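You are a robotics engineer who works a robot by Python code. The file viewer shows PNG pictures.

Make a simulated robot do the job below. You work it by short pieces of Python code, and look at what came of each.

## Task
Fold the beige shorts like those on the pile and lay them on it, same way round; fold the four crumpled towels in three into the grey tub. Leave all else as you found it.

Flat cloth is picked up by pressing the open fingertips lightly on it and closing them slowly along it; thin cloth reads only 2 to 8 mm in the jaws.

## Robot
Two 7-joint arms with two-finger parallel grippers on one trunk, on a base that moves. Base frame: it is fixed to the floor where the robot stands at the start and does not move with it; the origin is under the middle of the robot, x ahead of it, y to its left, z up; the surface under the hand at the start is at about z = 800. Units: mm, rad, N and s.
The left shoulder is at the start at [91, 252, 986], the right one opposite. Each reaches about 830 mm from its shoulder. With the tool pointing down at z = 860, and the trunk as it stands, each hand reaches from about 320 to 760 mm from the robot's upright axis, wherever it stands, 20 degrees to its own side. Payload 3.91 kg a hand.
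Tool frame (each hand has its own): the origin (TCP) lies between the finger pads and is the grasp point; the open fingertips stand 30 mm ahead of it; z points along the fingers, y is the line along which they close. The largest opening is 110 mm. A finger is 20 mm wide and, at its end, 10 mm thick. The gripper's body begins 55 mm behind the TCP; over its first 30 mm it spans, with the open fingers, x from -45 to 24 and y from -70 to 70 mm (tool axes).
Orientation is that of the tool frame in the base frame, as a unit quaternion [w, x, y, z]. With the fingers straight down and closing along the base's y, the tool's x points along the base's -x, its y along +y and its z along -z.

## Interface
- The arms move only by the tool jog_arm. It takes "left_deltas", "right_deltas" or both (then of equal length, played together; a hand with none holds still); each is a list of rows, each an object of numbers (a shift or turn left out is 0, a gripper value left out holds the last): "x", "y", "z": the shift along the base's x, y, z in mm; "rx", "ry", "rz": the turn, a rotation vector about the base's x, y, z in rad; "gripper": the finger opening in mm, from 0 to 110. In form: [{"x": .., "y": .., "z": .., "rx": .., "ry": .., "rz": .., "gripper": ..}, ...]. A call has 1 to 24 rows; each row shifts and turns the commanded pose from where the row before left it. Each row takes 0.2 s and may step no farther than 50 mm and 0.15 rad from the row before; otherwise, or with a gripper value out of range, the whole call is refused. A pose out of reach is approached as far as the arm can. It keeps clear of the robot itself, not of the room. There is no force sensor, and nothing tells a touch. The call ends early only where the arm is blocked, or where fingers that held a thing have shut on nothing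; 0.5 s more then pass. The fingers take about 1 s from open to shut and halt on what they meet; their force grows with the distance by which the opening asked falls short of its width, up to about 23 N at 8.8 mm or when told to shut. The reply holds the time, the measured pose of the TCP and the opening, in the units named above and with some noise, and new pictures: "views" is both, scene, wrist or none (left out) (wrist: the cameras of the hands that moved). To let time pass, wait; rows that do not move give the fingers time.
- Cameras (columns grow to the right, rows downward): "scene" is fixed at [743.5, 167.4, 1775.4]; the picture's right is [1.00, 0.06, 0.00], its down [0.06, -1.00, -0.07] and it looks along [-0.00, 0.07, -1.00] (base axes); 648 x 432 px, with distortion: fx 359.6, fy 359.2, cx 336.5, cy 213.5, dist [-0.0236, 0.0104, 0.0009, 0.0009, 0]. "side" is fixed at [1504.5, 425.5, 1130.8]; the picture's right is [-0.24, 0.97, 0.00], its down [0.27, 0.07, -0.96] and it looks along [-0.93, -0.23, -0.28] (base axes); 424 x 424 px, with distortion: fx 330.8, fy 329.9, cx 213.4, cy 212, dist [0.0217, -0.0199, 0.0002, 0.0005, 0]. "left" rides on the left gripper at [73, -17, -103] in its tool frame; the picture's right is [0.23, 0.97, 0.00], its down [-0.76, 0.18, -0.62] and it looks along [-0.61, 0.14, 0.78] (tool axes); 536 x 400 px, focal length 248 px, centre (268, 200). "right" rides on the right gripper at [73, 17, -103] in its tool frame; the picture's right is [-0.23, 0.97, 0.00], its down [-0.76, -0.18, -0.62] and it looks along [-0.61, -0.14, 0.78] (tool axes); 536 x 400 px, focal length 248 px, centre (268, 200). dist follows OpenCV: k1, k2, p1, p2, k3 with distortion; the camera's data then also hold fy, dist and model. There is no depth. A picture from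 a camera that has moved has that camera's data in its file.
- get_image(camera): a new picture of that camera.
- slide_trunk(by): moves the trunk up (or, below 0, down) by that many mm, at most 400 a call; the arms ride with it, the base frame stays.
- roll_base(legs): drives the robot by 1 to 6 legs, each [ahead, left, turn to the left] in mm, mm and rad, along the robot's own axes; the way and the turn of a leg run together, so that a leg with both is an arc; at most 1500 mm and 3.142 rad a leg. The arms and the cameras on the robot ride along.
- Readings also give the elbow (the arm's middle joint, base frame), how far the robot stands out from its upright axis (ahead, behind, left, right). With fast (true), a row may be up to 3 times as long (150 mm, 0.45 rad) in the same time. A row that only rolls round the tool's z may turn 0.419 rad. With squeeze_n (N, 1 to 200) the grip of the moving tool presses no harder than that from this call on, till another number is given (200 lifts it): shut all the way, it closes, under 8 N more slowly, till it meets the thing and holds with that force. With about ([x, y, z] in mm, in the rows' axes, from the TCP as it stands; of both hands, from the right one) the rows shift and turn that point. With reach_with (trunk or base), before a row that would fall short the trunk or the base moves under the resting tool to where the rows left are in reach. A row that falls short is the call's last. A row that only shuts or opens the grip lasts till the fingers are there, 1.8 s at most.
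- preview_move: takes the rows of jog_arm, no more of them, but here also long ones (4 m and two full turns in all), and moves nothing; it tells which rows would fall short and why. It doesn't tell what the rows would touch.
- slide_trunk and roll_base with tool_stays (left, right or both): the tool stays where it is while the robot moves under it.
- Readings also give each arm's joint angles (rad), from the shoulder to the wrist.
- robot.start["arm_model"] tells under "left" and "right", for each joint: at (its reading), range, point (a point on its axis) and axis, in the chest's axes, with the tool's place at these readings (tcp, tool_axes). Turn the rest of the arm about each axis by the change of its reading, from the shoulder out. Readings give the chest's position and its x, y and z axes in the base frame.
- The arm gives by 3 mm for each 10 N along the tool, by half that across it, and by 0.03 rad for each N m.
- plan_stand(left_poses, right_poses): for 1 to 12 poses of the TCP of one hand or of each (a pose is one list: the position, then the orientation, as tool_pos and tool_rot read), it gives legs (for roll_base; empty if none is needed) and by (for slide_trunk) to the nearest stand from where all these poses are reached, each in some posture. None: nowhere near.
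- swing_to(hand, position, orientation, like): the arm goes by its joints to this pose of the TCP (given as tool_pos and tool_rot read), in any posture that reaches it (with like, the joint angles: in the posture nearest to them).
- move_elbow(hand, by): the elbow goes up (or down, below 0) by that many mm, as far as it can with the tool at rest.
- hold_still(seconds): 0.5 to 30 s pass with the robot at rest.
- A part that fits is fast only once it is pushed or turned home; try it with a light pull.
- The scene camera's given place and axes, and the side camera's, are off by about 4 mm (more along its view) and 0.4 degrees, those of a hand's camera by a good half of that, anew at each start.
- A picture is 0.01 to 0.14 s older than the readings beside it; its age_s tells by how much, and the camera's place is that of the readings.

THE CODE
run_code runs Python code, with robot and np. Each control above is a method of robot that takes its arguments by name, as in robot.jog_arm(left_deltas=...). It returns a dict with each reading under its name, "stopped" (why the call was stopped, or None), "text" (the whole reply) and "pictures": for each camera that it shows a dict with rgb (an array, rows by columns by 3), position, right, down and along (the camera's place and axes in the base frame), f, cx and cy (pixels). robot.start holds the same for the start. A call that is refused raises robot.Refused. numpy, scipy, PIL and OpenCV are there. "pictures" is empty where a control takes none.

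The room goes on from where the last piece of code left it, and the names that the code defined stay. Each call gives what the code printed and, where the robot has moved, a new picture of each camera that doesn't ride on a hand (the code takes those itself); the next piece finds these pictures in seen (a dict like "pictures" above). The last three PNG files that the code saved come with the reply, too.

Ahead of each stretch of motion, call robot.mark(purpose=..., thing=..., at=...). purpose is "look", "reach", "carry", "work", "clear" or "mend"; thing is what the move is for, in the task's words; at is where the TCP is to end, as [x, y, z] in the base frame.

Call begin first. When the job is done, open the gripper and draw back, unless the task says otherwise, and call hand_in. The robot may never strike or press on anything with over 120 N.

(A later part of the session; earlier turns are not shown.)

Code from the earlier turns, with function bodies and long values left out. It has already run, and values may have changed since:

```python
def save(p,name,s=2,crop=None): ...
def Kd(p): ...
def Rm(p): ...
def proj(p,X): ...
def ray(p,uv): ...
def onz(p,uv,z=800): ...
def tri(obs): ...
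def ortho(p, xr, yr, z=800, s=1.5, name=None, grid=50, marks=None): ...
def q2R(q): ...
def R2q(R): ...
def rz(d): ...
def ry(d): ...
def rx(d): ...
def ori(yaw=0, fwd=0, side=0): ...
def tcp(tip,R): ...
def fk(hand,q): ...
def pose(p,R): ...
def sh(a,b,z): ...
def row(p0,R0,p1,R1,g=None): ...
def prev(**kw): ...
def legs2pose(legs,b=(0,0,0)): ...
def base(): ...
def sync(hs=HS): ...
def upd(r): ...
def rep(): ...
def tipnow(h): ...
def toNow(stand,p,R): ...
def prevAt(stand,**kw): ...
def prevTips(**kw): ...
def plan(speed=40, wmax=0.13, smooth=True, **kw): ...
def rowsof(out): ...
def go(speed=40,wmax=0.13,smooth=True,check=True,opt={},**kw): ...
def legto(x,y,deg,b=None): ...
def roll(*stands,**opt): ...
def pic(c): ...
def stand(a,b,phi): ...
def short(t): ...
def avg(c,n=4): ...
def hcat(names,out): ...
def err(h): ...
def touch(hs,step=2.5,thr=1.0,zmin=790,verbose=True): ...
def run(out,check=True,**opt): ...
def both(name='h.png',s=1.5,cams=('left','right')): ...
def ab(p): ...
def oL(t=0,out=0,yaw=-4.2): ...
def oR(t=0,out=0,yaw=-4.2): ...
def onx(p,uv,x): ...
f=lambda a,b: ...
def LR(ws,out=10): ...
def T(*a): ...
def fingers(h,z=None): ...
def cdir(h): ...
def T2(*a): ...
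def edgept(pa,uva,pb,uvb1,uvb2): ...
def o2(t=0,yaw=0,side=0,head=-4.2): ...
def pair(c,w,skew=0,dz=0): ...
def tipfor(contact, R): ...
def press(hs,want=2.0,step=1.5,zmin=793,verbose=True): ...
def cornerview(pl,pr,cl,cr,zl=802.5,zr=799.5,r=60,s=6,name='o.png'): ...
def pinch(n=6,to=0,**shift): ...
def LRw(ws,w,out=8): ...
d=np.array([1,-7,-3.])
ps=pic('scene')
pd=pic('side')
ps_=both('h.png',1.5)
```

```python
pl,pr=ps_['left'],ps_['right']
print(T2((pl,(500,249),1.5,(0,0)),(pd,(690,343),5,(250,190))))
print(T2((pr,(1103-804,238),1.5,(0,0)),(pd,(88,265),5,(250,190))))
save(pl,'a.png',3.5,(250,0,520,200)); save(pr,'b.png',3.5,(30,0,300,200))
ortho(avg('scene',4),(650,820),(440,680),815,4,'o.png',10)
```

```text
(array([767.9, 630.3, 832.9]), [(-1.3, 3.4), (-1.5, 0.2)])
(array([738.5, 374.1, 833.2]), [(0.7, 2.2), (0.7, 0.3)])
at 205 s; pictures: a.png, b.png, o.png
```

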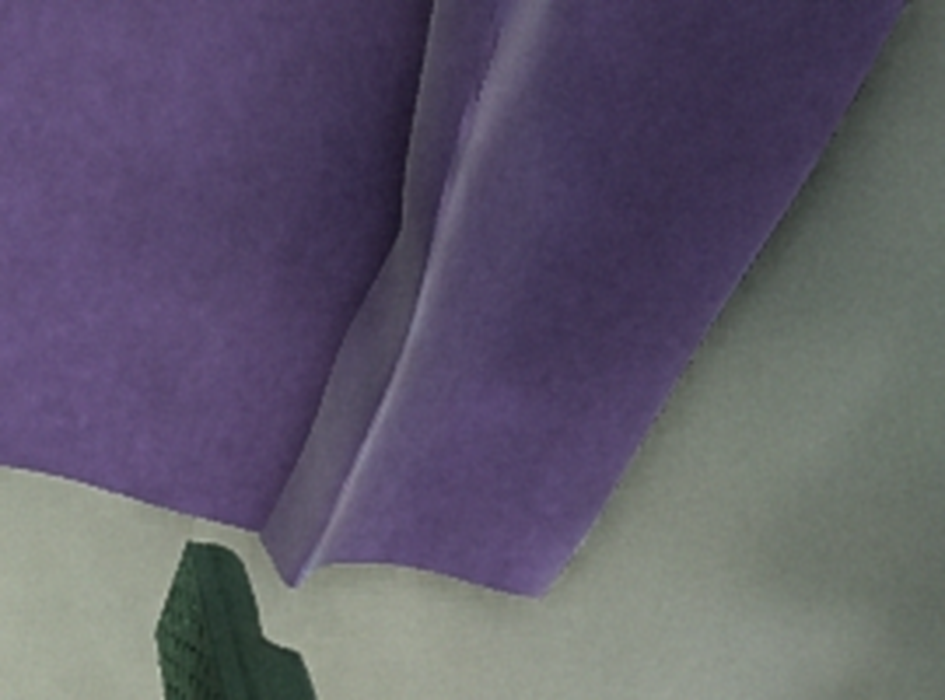

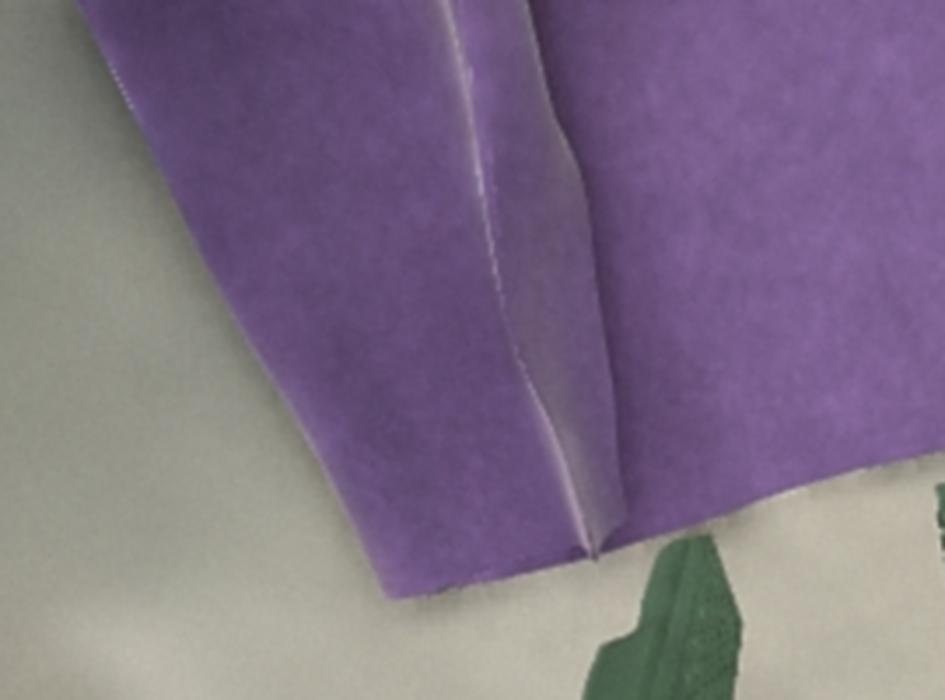

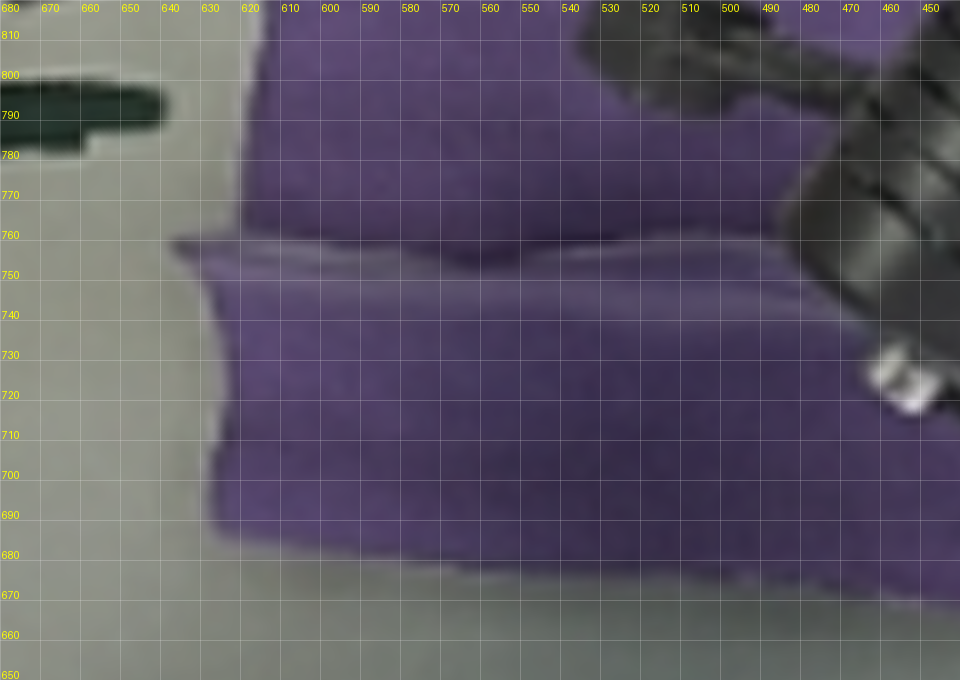

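```python
robot.mark(purpose='mend',thing='purple towel',at=[750,500,846])
go(speed=[22,10],left=[([763,613,850],oL(0,4),38),([762,613,817],)],right=[([740,387,850],oR(0,4),38),([739,387,816],)])
ps_=both('h0.png',1.5)
pinch(n=4,to=0,left=[0,0,0],right=[0,0,0])
rep()
ps_=both('h.png',1.5)
pd=pic('side');save(pd,'side.png',5,(250,190,410,320))
```

```text
left tip [762.6 614.  816.7] err [ 0.4  1.  -0.3] [ 0.    -0.004  0.003] gap 2.8 q [ 2.26  0.53 -1.5   1.68 -1.49  1.6  -0.42] elb [629.9, 907.0, 1004.7]
right tip [738.2 388.3 815.6] err [-0.7  1.2 -0.4] [ 0.002  0.001 -0.   ] gap 2.4 q [ 2.28  0.54 -1.52  1.7  -1.47  1.58 -0.41] elb [569.0, 115.0, 1009.1]
base [209.7, 540.4, -0.076] chest [284.3, 536.0, 998.5] t 208.2 stopped None
at 208 s; pictures: scene, side, h0.png, h.png, side.png
```

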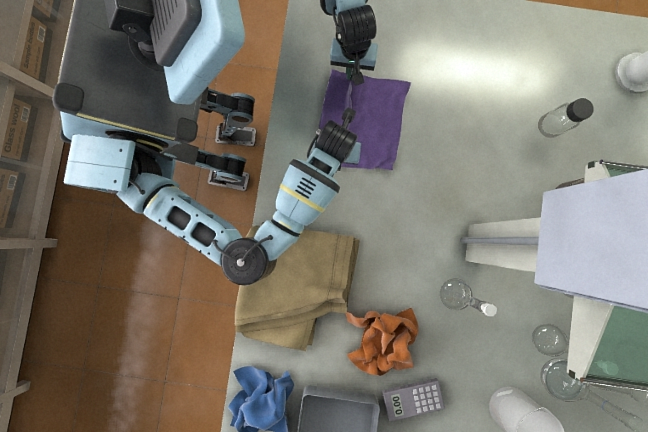

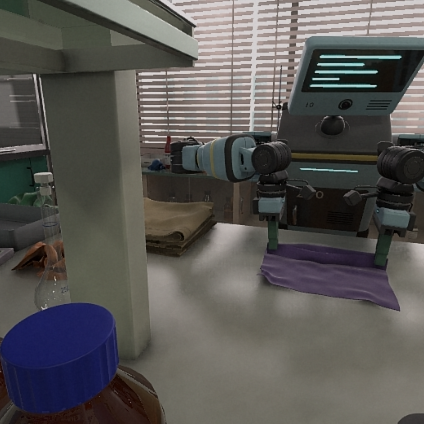

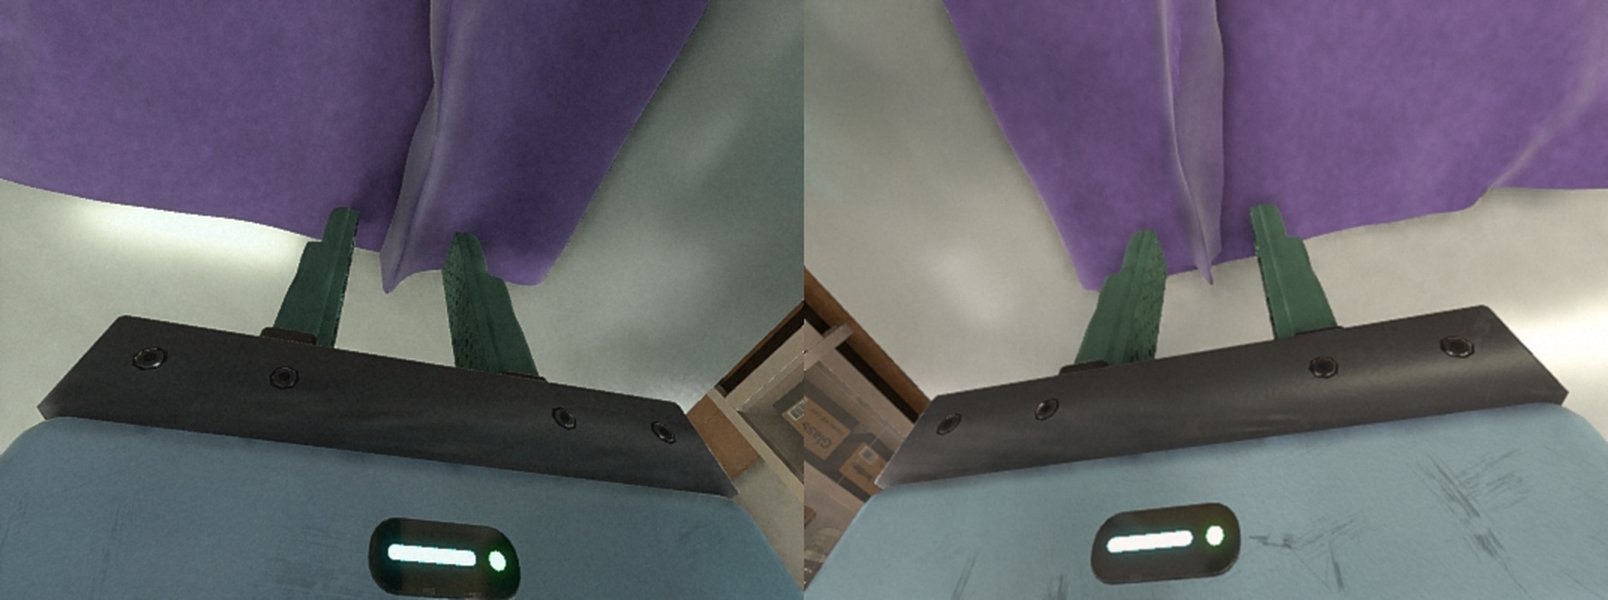

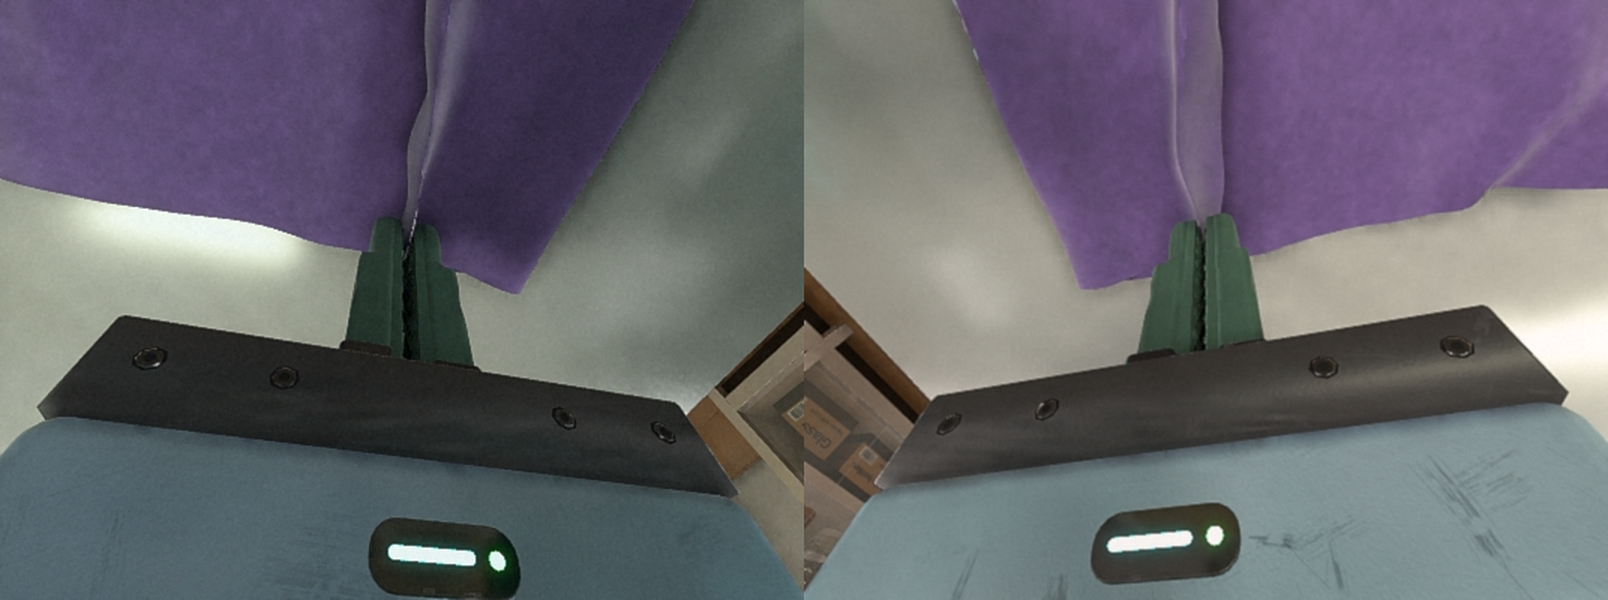

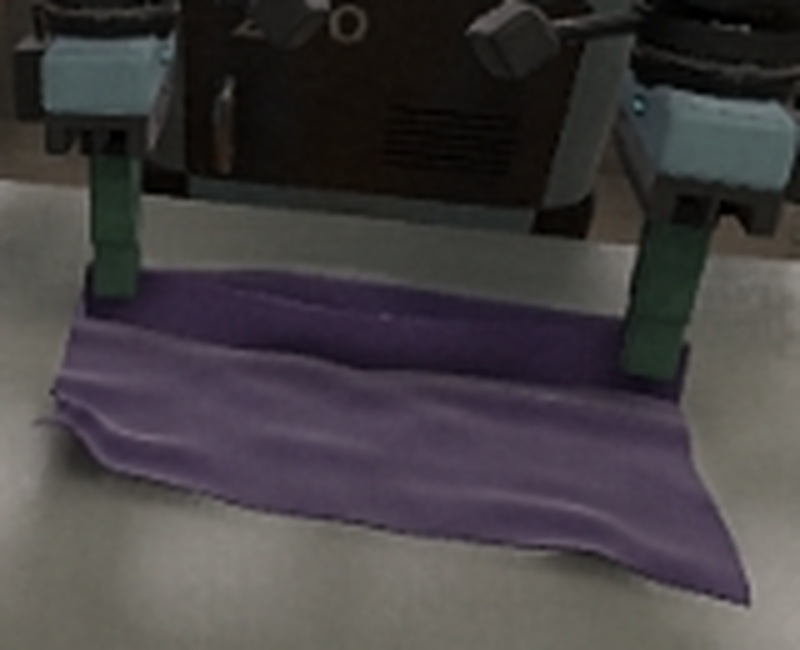

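```python
robot.mark(purpose='mend',thing='purple towel',at=[754,500,835])
go(speed=[8,8,5,5],wmax=0.12,left=[([766,613,826],oL(8,4)),([778,612,821],oL(24,4)),([771,612,811],oL(18,3)),([766,613,806],oL(3,2))],
   right=[([745,387,826],oR(8,4)),([759,386,820],oR(24,4)),([752,386,810],oR(18,3)),([747,387,804.5],oR(3,2))])
rep()
ps_=both('h.png',1.5)
pd=pic('side');save(pd,'side.png',5,(250,190,410,320))
```

```text
left tip [767.3 613.9 808.9] err [1.  1.1 2.9] [-0.007 -0.01   0.001] gap 3.2 q [ 2.25  0.53 -1.51  1.71 -1.56  1.58 -0.39] elb [631.1, 905.8, 1003.0]
right tip [746.3 388.4 804.2] err [-0.7  1.2 -0.3] [0.005 0.001 0.   ] gap 2.4 q [ 2.27  0.53 -1.56  1.71 -1.54  1.56 -0.39] elb [571.0, 118.9, 1008.8]
base [209.7, 540.4, -0.076] chest [283.7, 535.8, 999.3] t 210.3 stopped None
at 210 s; pictures: scene, side, h.png, side.png
```

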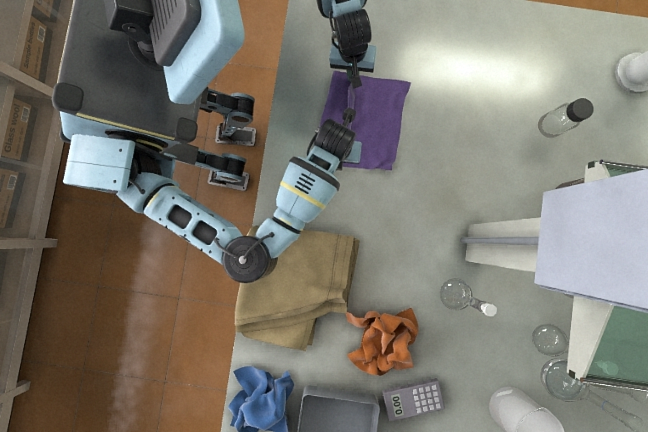

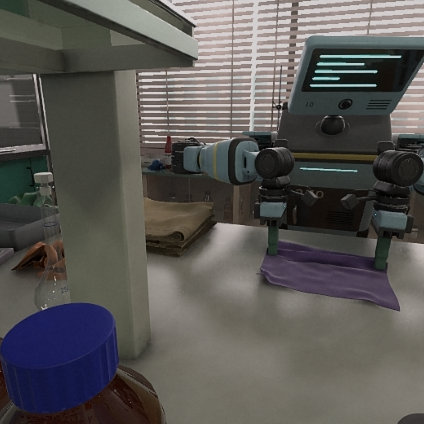

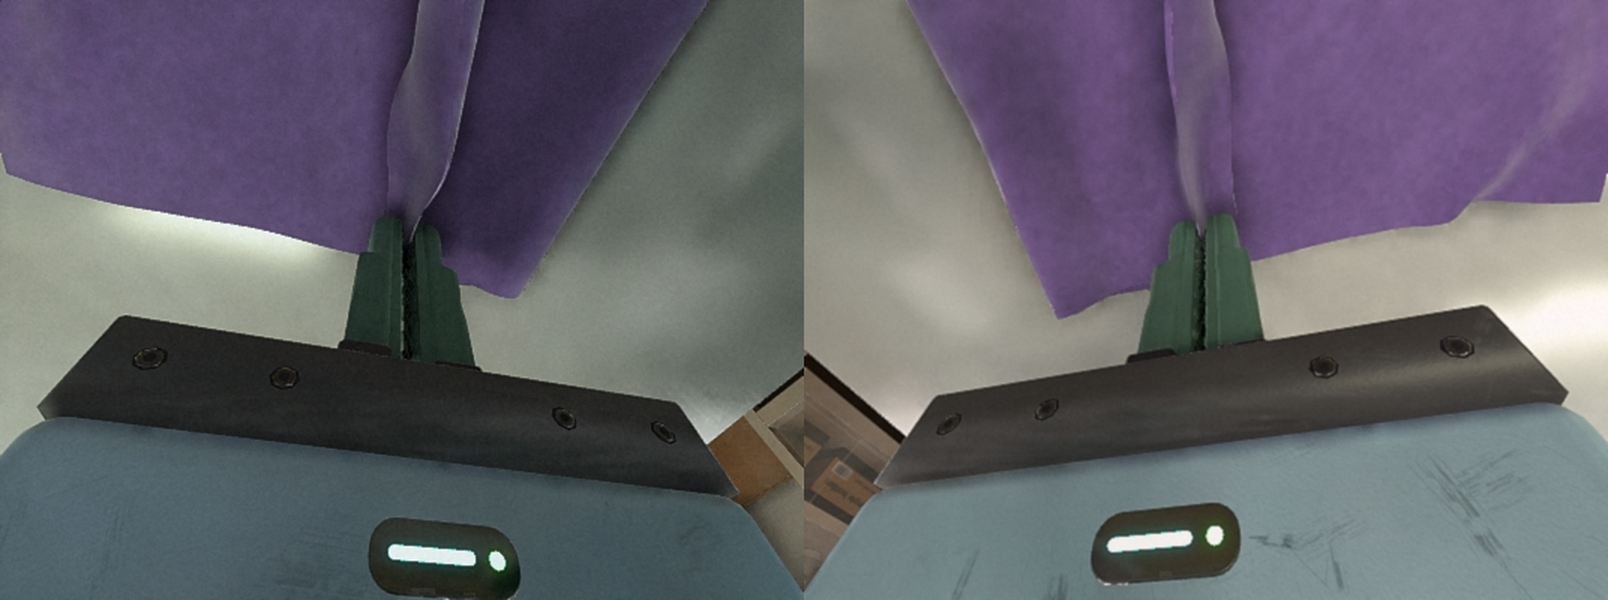

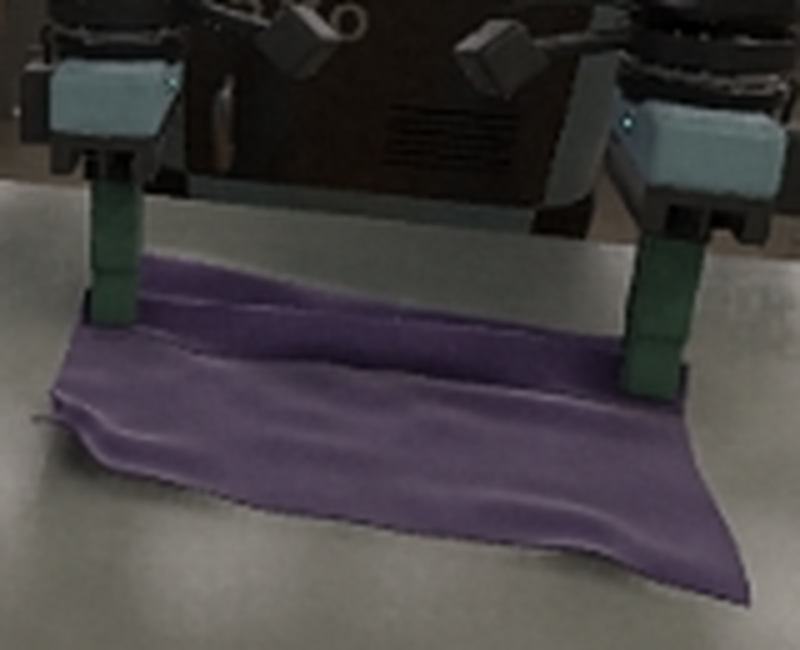

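```python
pinch(n=6,to=38,left=[18,-1.3,0.5],right=[18,-1.3,-0.5])
rep()
ps_=both('h.png',1.5)
pd=pic('side');save(pd,'side.png',5,(250,190,410,320))
```

```text
left tip [784.6 613.4 806.5] err [ 0.7  1.6 -0. ] [0.001 0.001 0.001] gap 37.6 q [ 2.25  0.5  -1.51  1.62 -1.56  1.59 -0.45] elb [635.1, 895.8, 1001.9]
right tip [763.8 387.7 803.7] err [-1.2  1.8 -0.3] [0.005 0.001 0.   ] gap 38.0 q [ 2.27  0.5  -1.55  1.64 -1.54  1.56 -0.44] elb [576.1, 126.9, 1007.1]
base [209.7, 540.4, -0.076] chest [283.9, 535.9, 999.2] t 212.3 stopped None
at 212 s; pictures: scene, side, h.png, side.png
```

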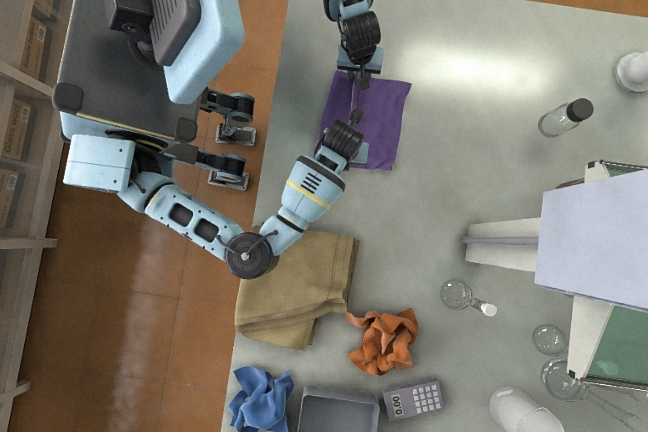

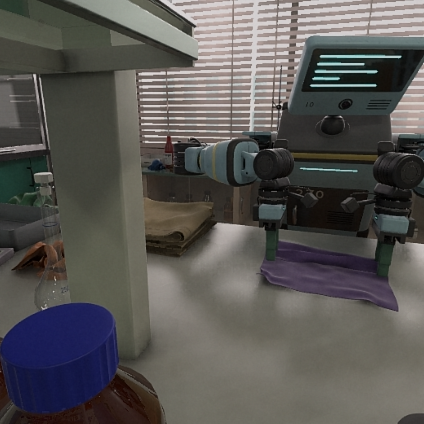

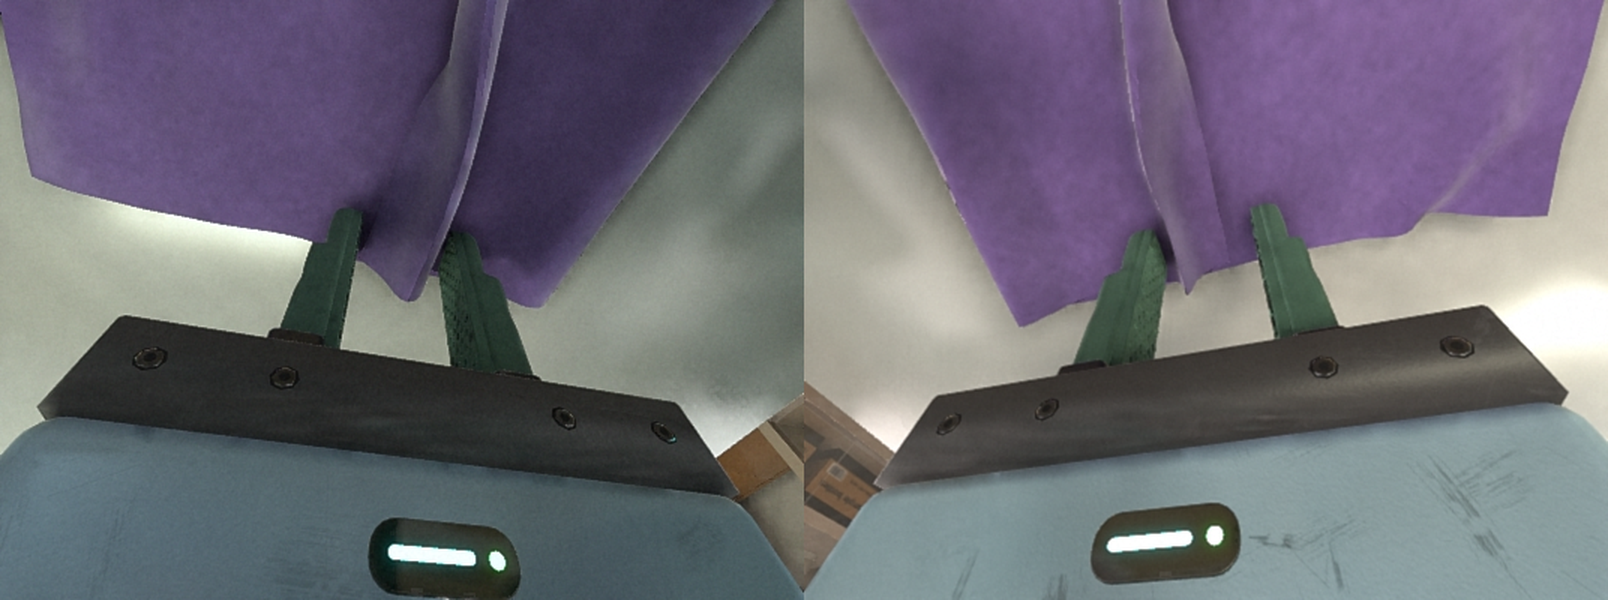

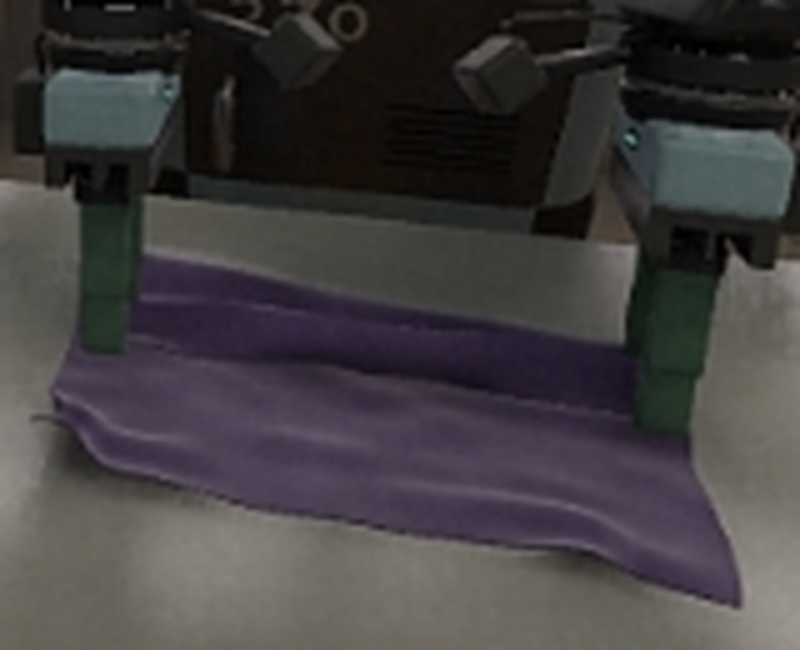

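```python
go(speed=[8,14],left=[(tipnow('left')+[-4,0,12],),(tipnow('left')+[-4,-4,42],)],right=[(tipnow('right')+[-4,0,12],),(tipnow('right')+[-4,4,44],)])
rep()
ps_=both('h.png',1.5)
pd=pic('side');save(pd,'side.png',5,(250,190,410,320))
```

```text
left tip [780.8 609.4 848.8] err [0.9 1.6 0.3] [0.001 0.001 0.001] gap 37.6 q [ 2.33  0.48 -1.5   1.6  -1.49  1.65 -0.44] elb [634.0, 891.1, 1026.0]
right tip [760.5 391.5 848.3] err [-0.5  1.6  0.3] [0.007 0.002 0.   ] gap 38.0 q [ 2.33  0.49 -1.51  1.62 -1.48  1.63 -0.43] elb [575.9, 131.1, 1028.2]
base [209.7, 540.4, -0.076] chest [284.0, 535.9, 999.0] t 213.5 stopped None
at 213 s; pictures: scene, side, h.png, side.png
```

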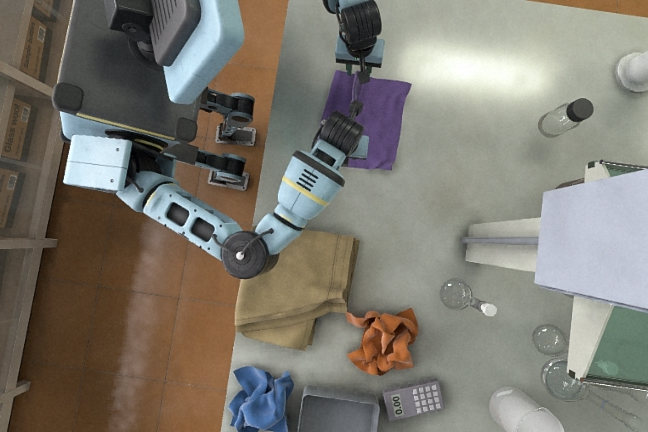

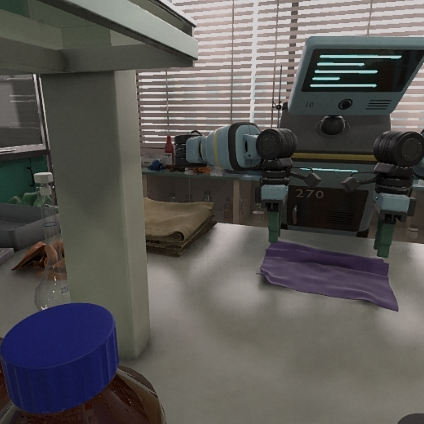

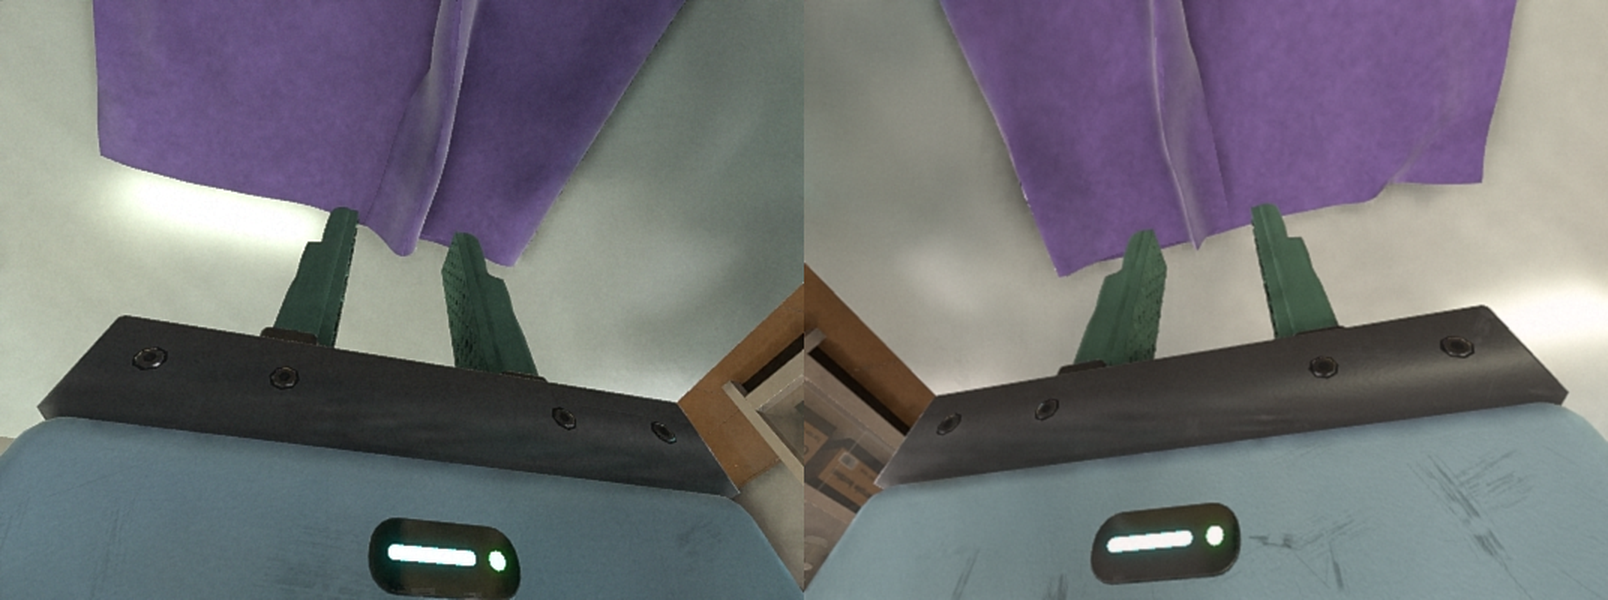

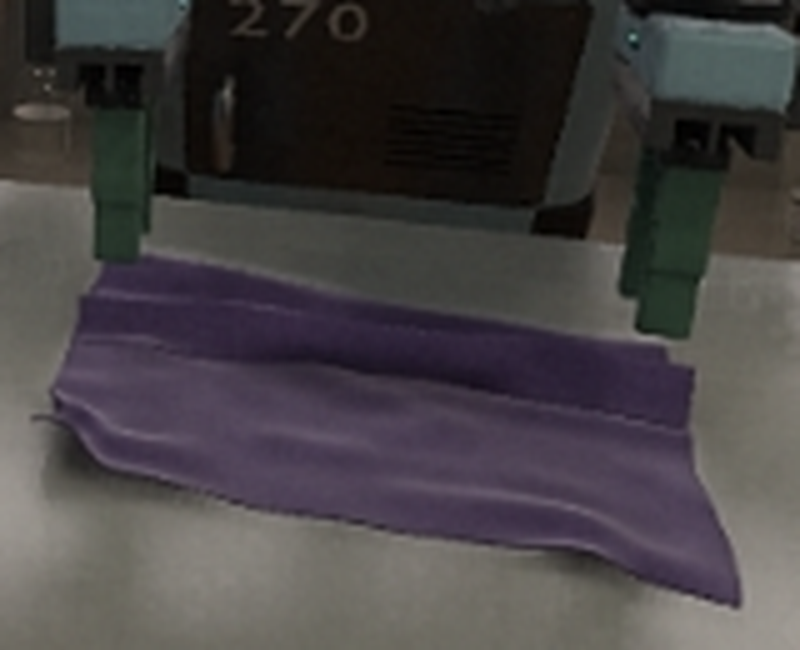

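```python
pl,pr=ps_['left'],ps_['right']
print(T2((pl,(408,255),1.5,(0,0)),(pd,(694,367),5,(250,190))))
print(T2((pr,(1198-804,249),1.5,(0,0)),(pd,(80,297),5,(250,190))))
print(T2((pl,(513,266),1.5,(0,0)),(pd,(666,347),5,(250,190))))
print(T2((pr,(1060-804,276),1.5,(0,0)),(pd,(105,262),5,(250,190))))
ortho(pl,(660,940),(480,660),804,3,'o1.png',20,marks=fingers('left'));ortho(pr,(660,940),(340,520),803,3,'o2.png',20,marks=fingers('right'));hcat(['o1.png','o2.png'],'o.png')
ortho(avg('scene',4),(650,950),(340,680),808,3,'o3.png',20)
```

```text
(array([776.2, 631.3, 824.7]), [(-0.8, 3.9), (-1.4, 0.5)])
(array([751.5, 371.9, 820.8]), [(0.5, 2.8), (0.7, 0.5)])
(array([717.9, 635.6, 809.3]), [(-0.7, 2.7), (-1.0, 0.3)])
(array([674.9, 377.1, 811.3]), [(0.1, 0.7), (0.2, 0.1)])
at 213 s; pictures: o.png, o3.png
```

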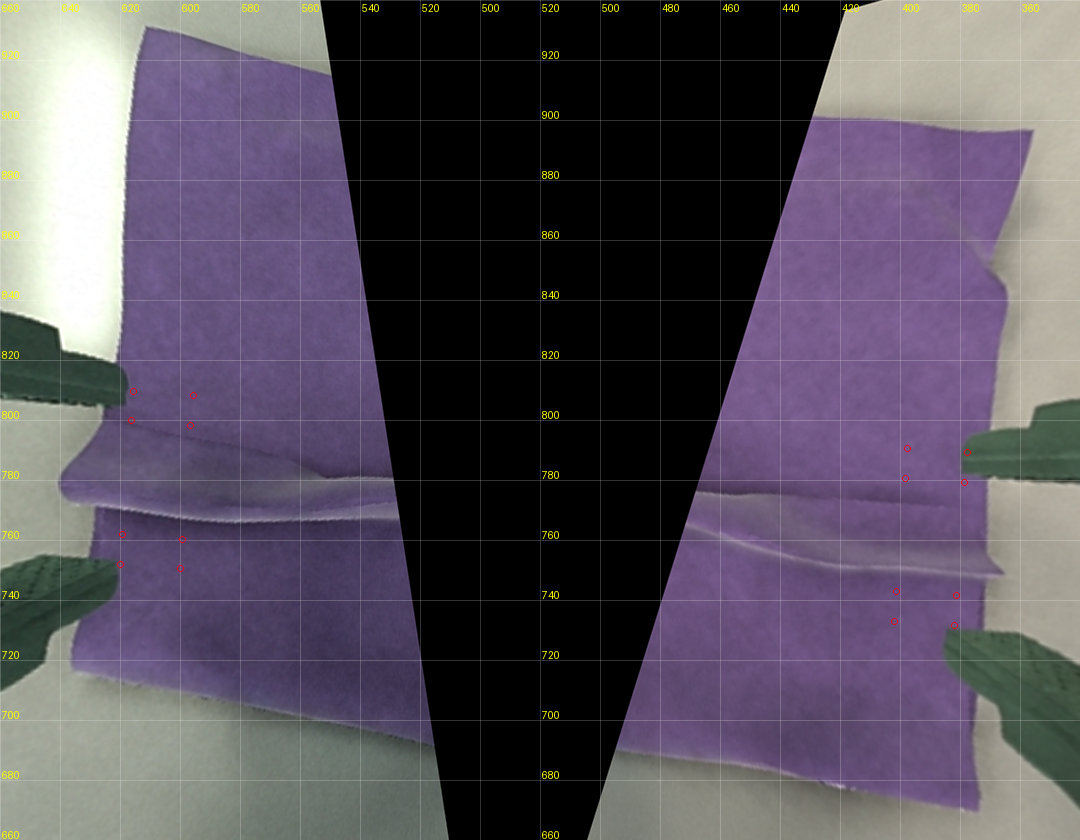

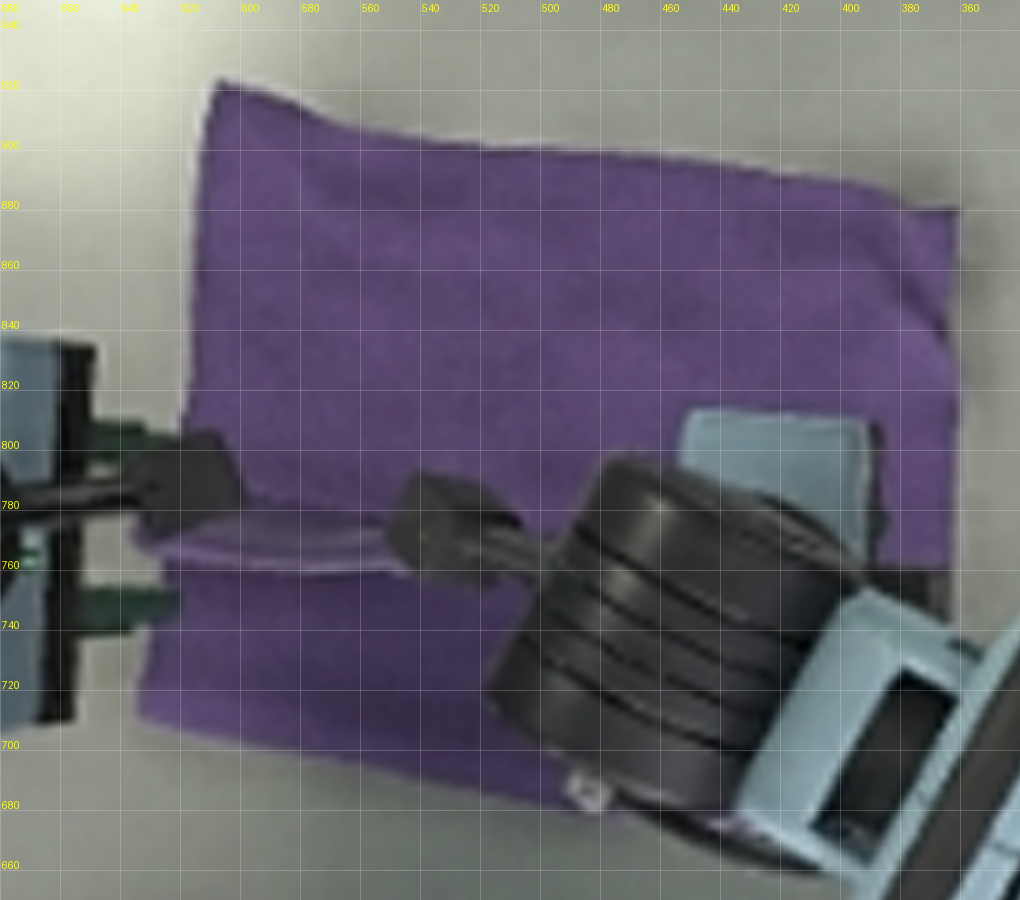

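```python
robot.mark(purpose='mend',thing='purple towel',at=[776,500,837])
go(speed=[14,6,5],left=[([764,586,830],oL(0,9),5),([776,585,818],),([786,584,807.2],)],right=[([747,415,828],oR(0,9),5),([758,414,816],),([768,413,805.4],)])
rep()
ps_=both('h.png',1.5)
pd=pic('side');save(pd,'side.png',5,(250,190,410,320))
```

```text
left tip [787.1 585.4 806.7] err [ 1.   1.4 -0.5] [-0.002 -0.003  0.004] gap 5.2 q [ 2.22  0.47 -1.48  1.55 -1.49  1.53 -0.48] elb [638.1, 887.0, 993.0]
right tip [766.8 414.7 804.9] err [-1.3  1.7 -0.5] [ 0.    -0.001 -0.002] gap 4.4 q [ 2.22  0.48 -1.49  1.58 -1.48  1.52 -0.47] elb [580.1, 134.1, 994.9]
base [209.7, 540.4, -0.076] chest [283.9, 535.9, 999.0] t 215.8 stopped None
at 216 s; pictures: scene, side, h.png, side.png
```

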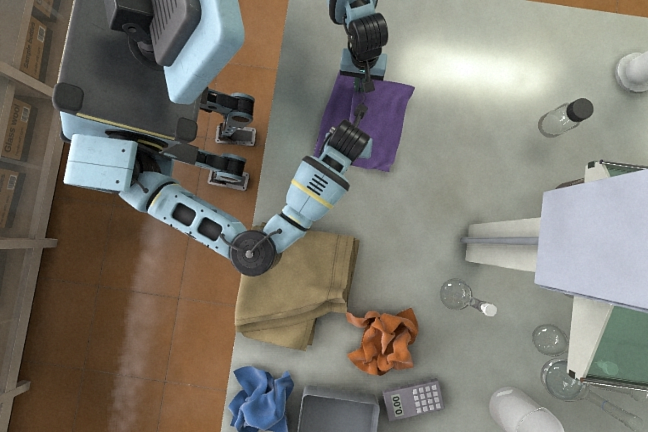

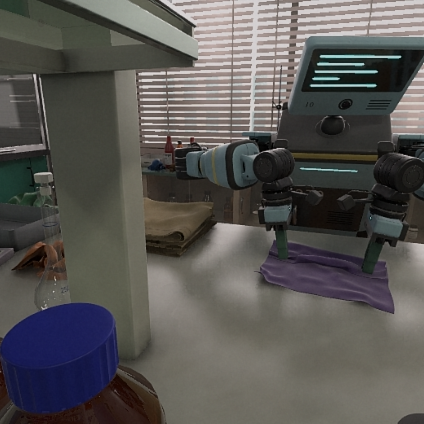

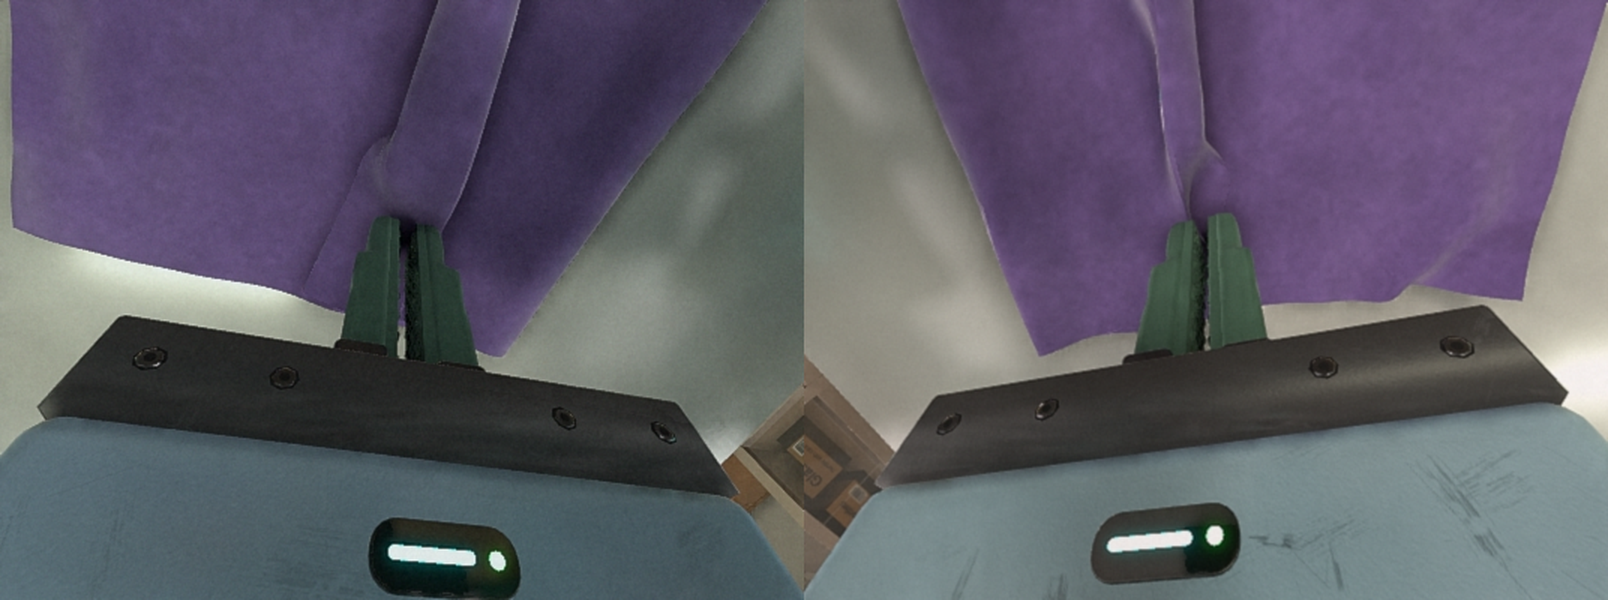

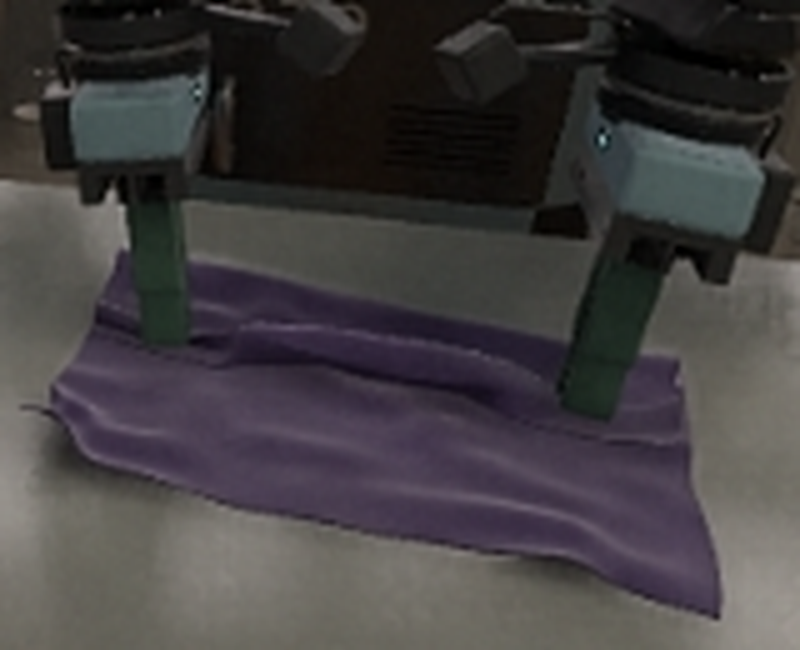

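```python
robot.mark(purpose='reach',thing='purple towel',at=[890,485,880])
go(speed=[12,24],left=[(tipnow('left')+[2,3,18],None,10),([850,600,870],oL(0,4),38)],right=[(tipnow('right')+[2,-3,18],None,10),([820,380,870],oR(0,4),38)])
rep()
ps_=both('h.png',1.5);pl,pr=ps_['left'],ps_['right']
pd=pic('side');save(pd,'side.png',5,(250,190,410,320))
ortho(pl,(660,960),(460,660),804,3,'o1.png',20,marks=fingers('left'));ortho(pr,(660,960),(330,530),803,3,'o2.png',20,marks=fingers('right'));hcat(['o1.png','o2.png'],'o.png')
```

```text
left tip [850.3 601.  869.5] err [ 0.3  1.2 -0.5] [-0.007  0.001  0.003] gap 38.4 q [ 2.33  0.33 -1.46  1.17 -1.47  1.7  -0.71] elb [645.9, 841.1, 1031.0]
right tip [819.  381.2 870. ] err [-0.8  1.1 -0. ] [ 0.004  0.005 -0.001] gap 38.4 q [ 2.34  0.38 -1.48  1.25 -1.44  1.7  -0.67] elb [590.1, 164.9, 1033.0]
base [209.7, 540.4, -0.076] chest [284.0, 535.9, 999.0] t 217.3 stopped None
at 217 s; pictures: scene, side, h.png, side.png, o.png
```

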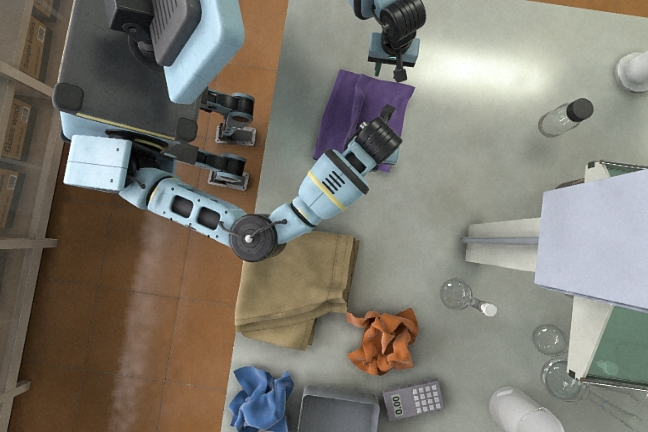

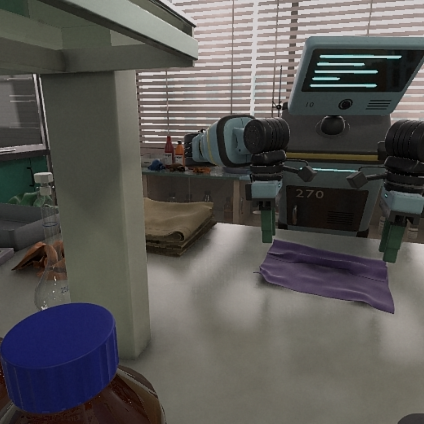

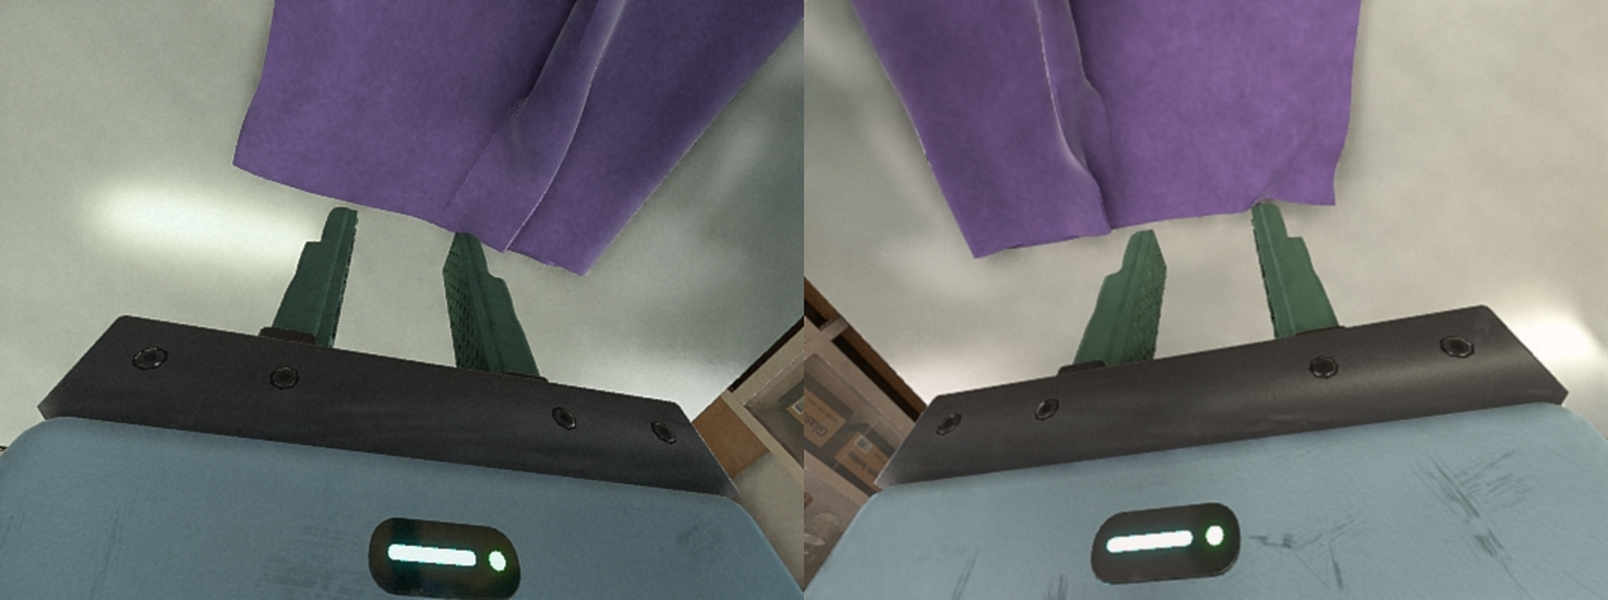

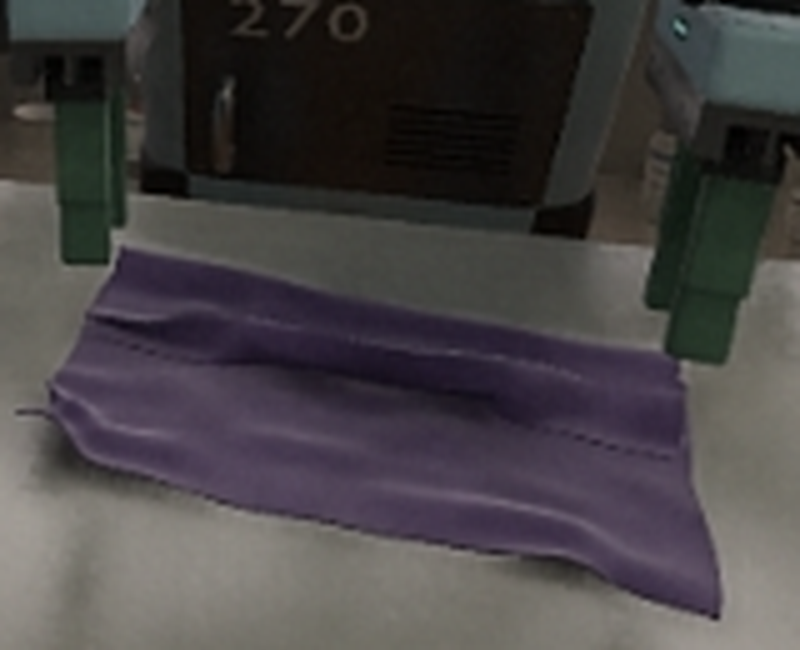

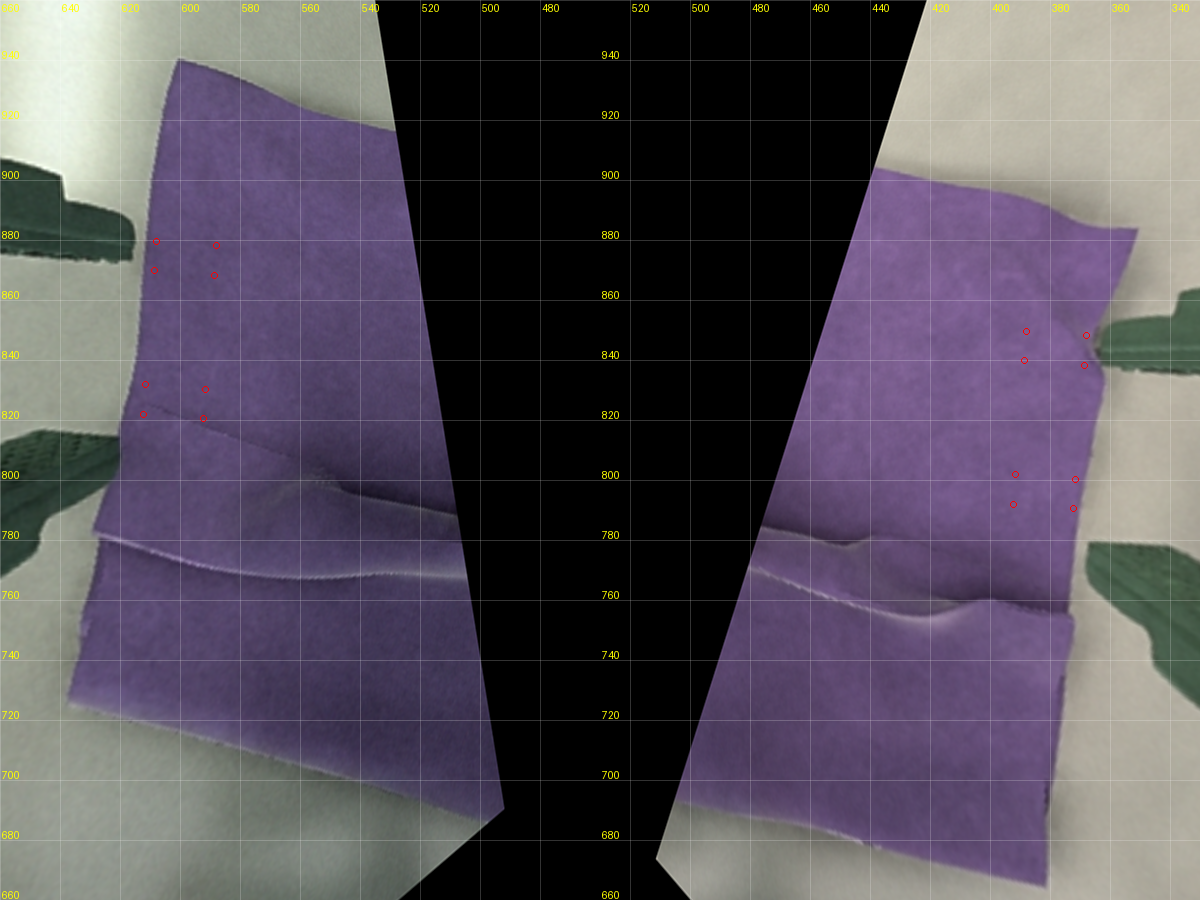

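```python
a=np.radians(-13.4);u1=np.array([np.cos(a),np.sin(a),0]);v1=np.array([-np.sin(a),np.cos(a),0])
FL=np.array([726,637,0.])-15*v1;FR=np.array([665,381,0.])+15*v1
G=35
tL=FL+u1*(G/2-1)+[-0.7,-1.2,0];tR=FR+u1*(G/2-1)+[0.8,-1.4,0]
robot.mark(purpose='reach',thing='purple towel',at=list((tL+tR)/2+[0,0,833]))
go(speed=[30,14],left=[(tL+[12,0,850],oL(1,2,-13.4),G),(tL+[0,0,822],)],right=[(tR+[12,0,850],oR(1,2,-13.4),G),(tR+[0,0,822],)])
rep()
ps_=both('h.png',1.5);pl,pr=ps_['left'],ps_['right']
cornerview(pl,pr,tL,tR,805,804)
```

```text
left tip [738.7 618.4 821.4] err [ 0.9  1.1 -0.6] [-0.001  0.001  0.002] gap 35.2 q [ 2.27  0.56 -1.49  1.78 -1.49  1.63 -0.5 ] elb [627.0, 914.1, 1008.1]
right tip [684.4 391.4 821.6] err [-0.9  0.9 -0.4] [ 0.003  0.003 -0.005] gap 35.2 q [ 2.31  0.59 -1.52  1.93 -1.47  1.6  -0.06] elb [560.0, 101.0, 1017.0]
base [209.7, 540.4, -0.076] chest [284.3, 535.9, 998.2] t 219.2 stopped None
at 219 s; pictures: scene, side, h.png, o.png
```

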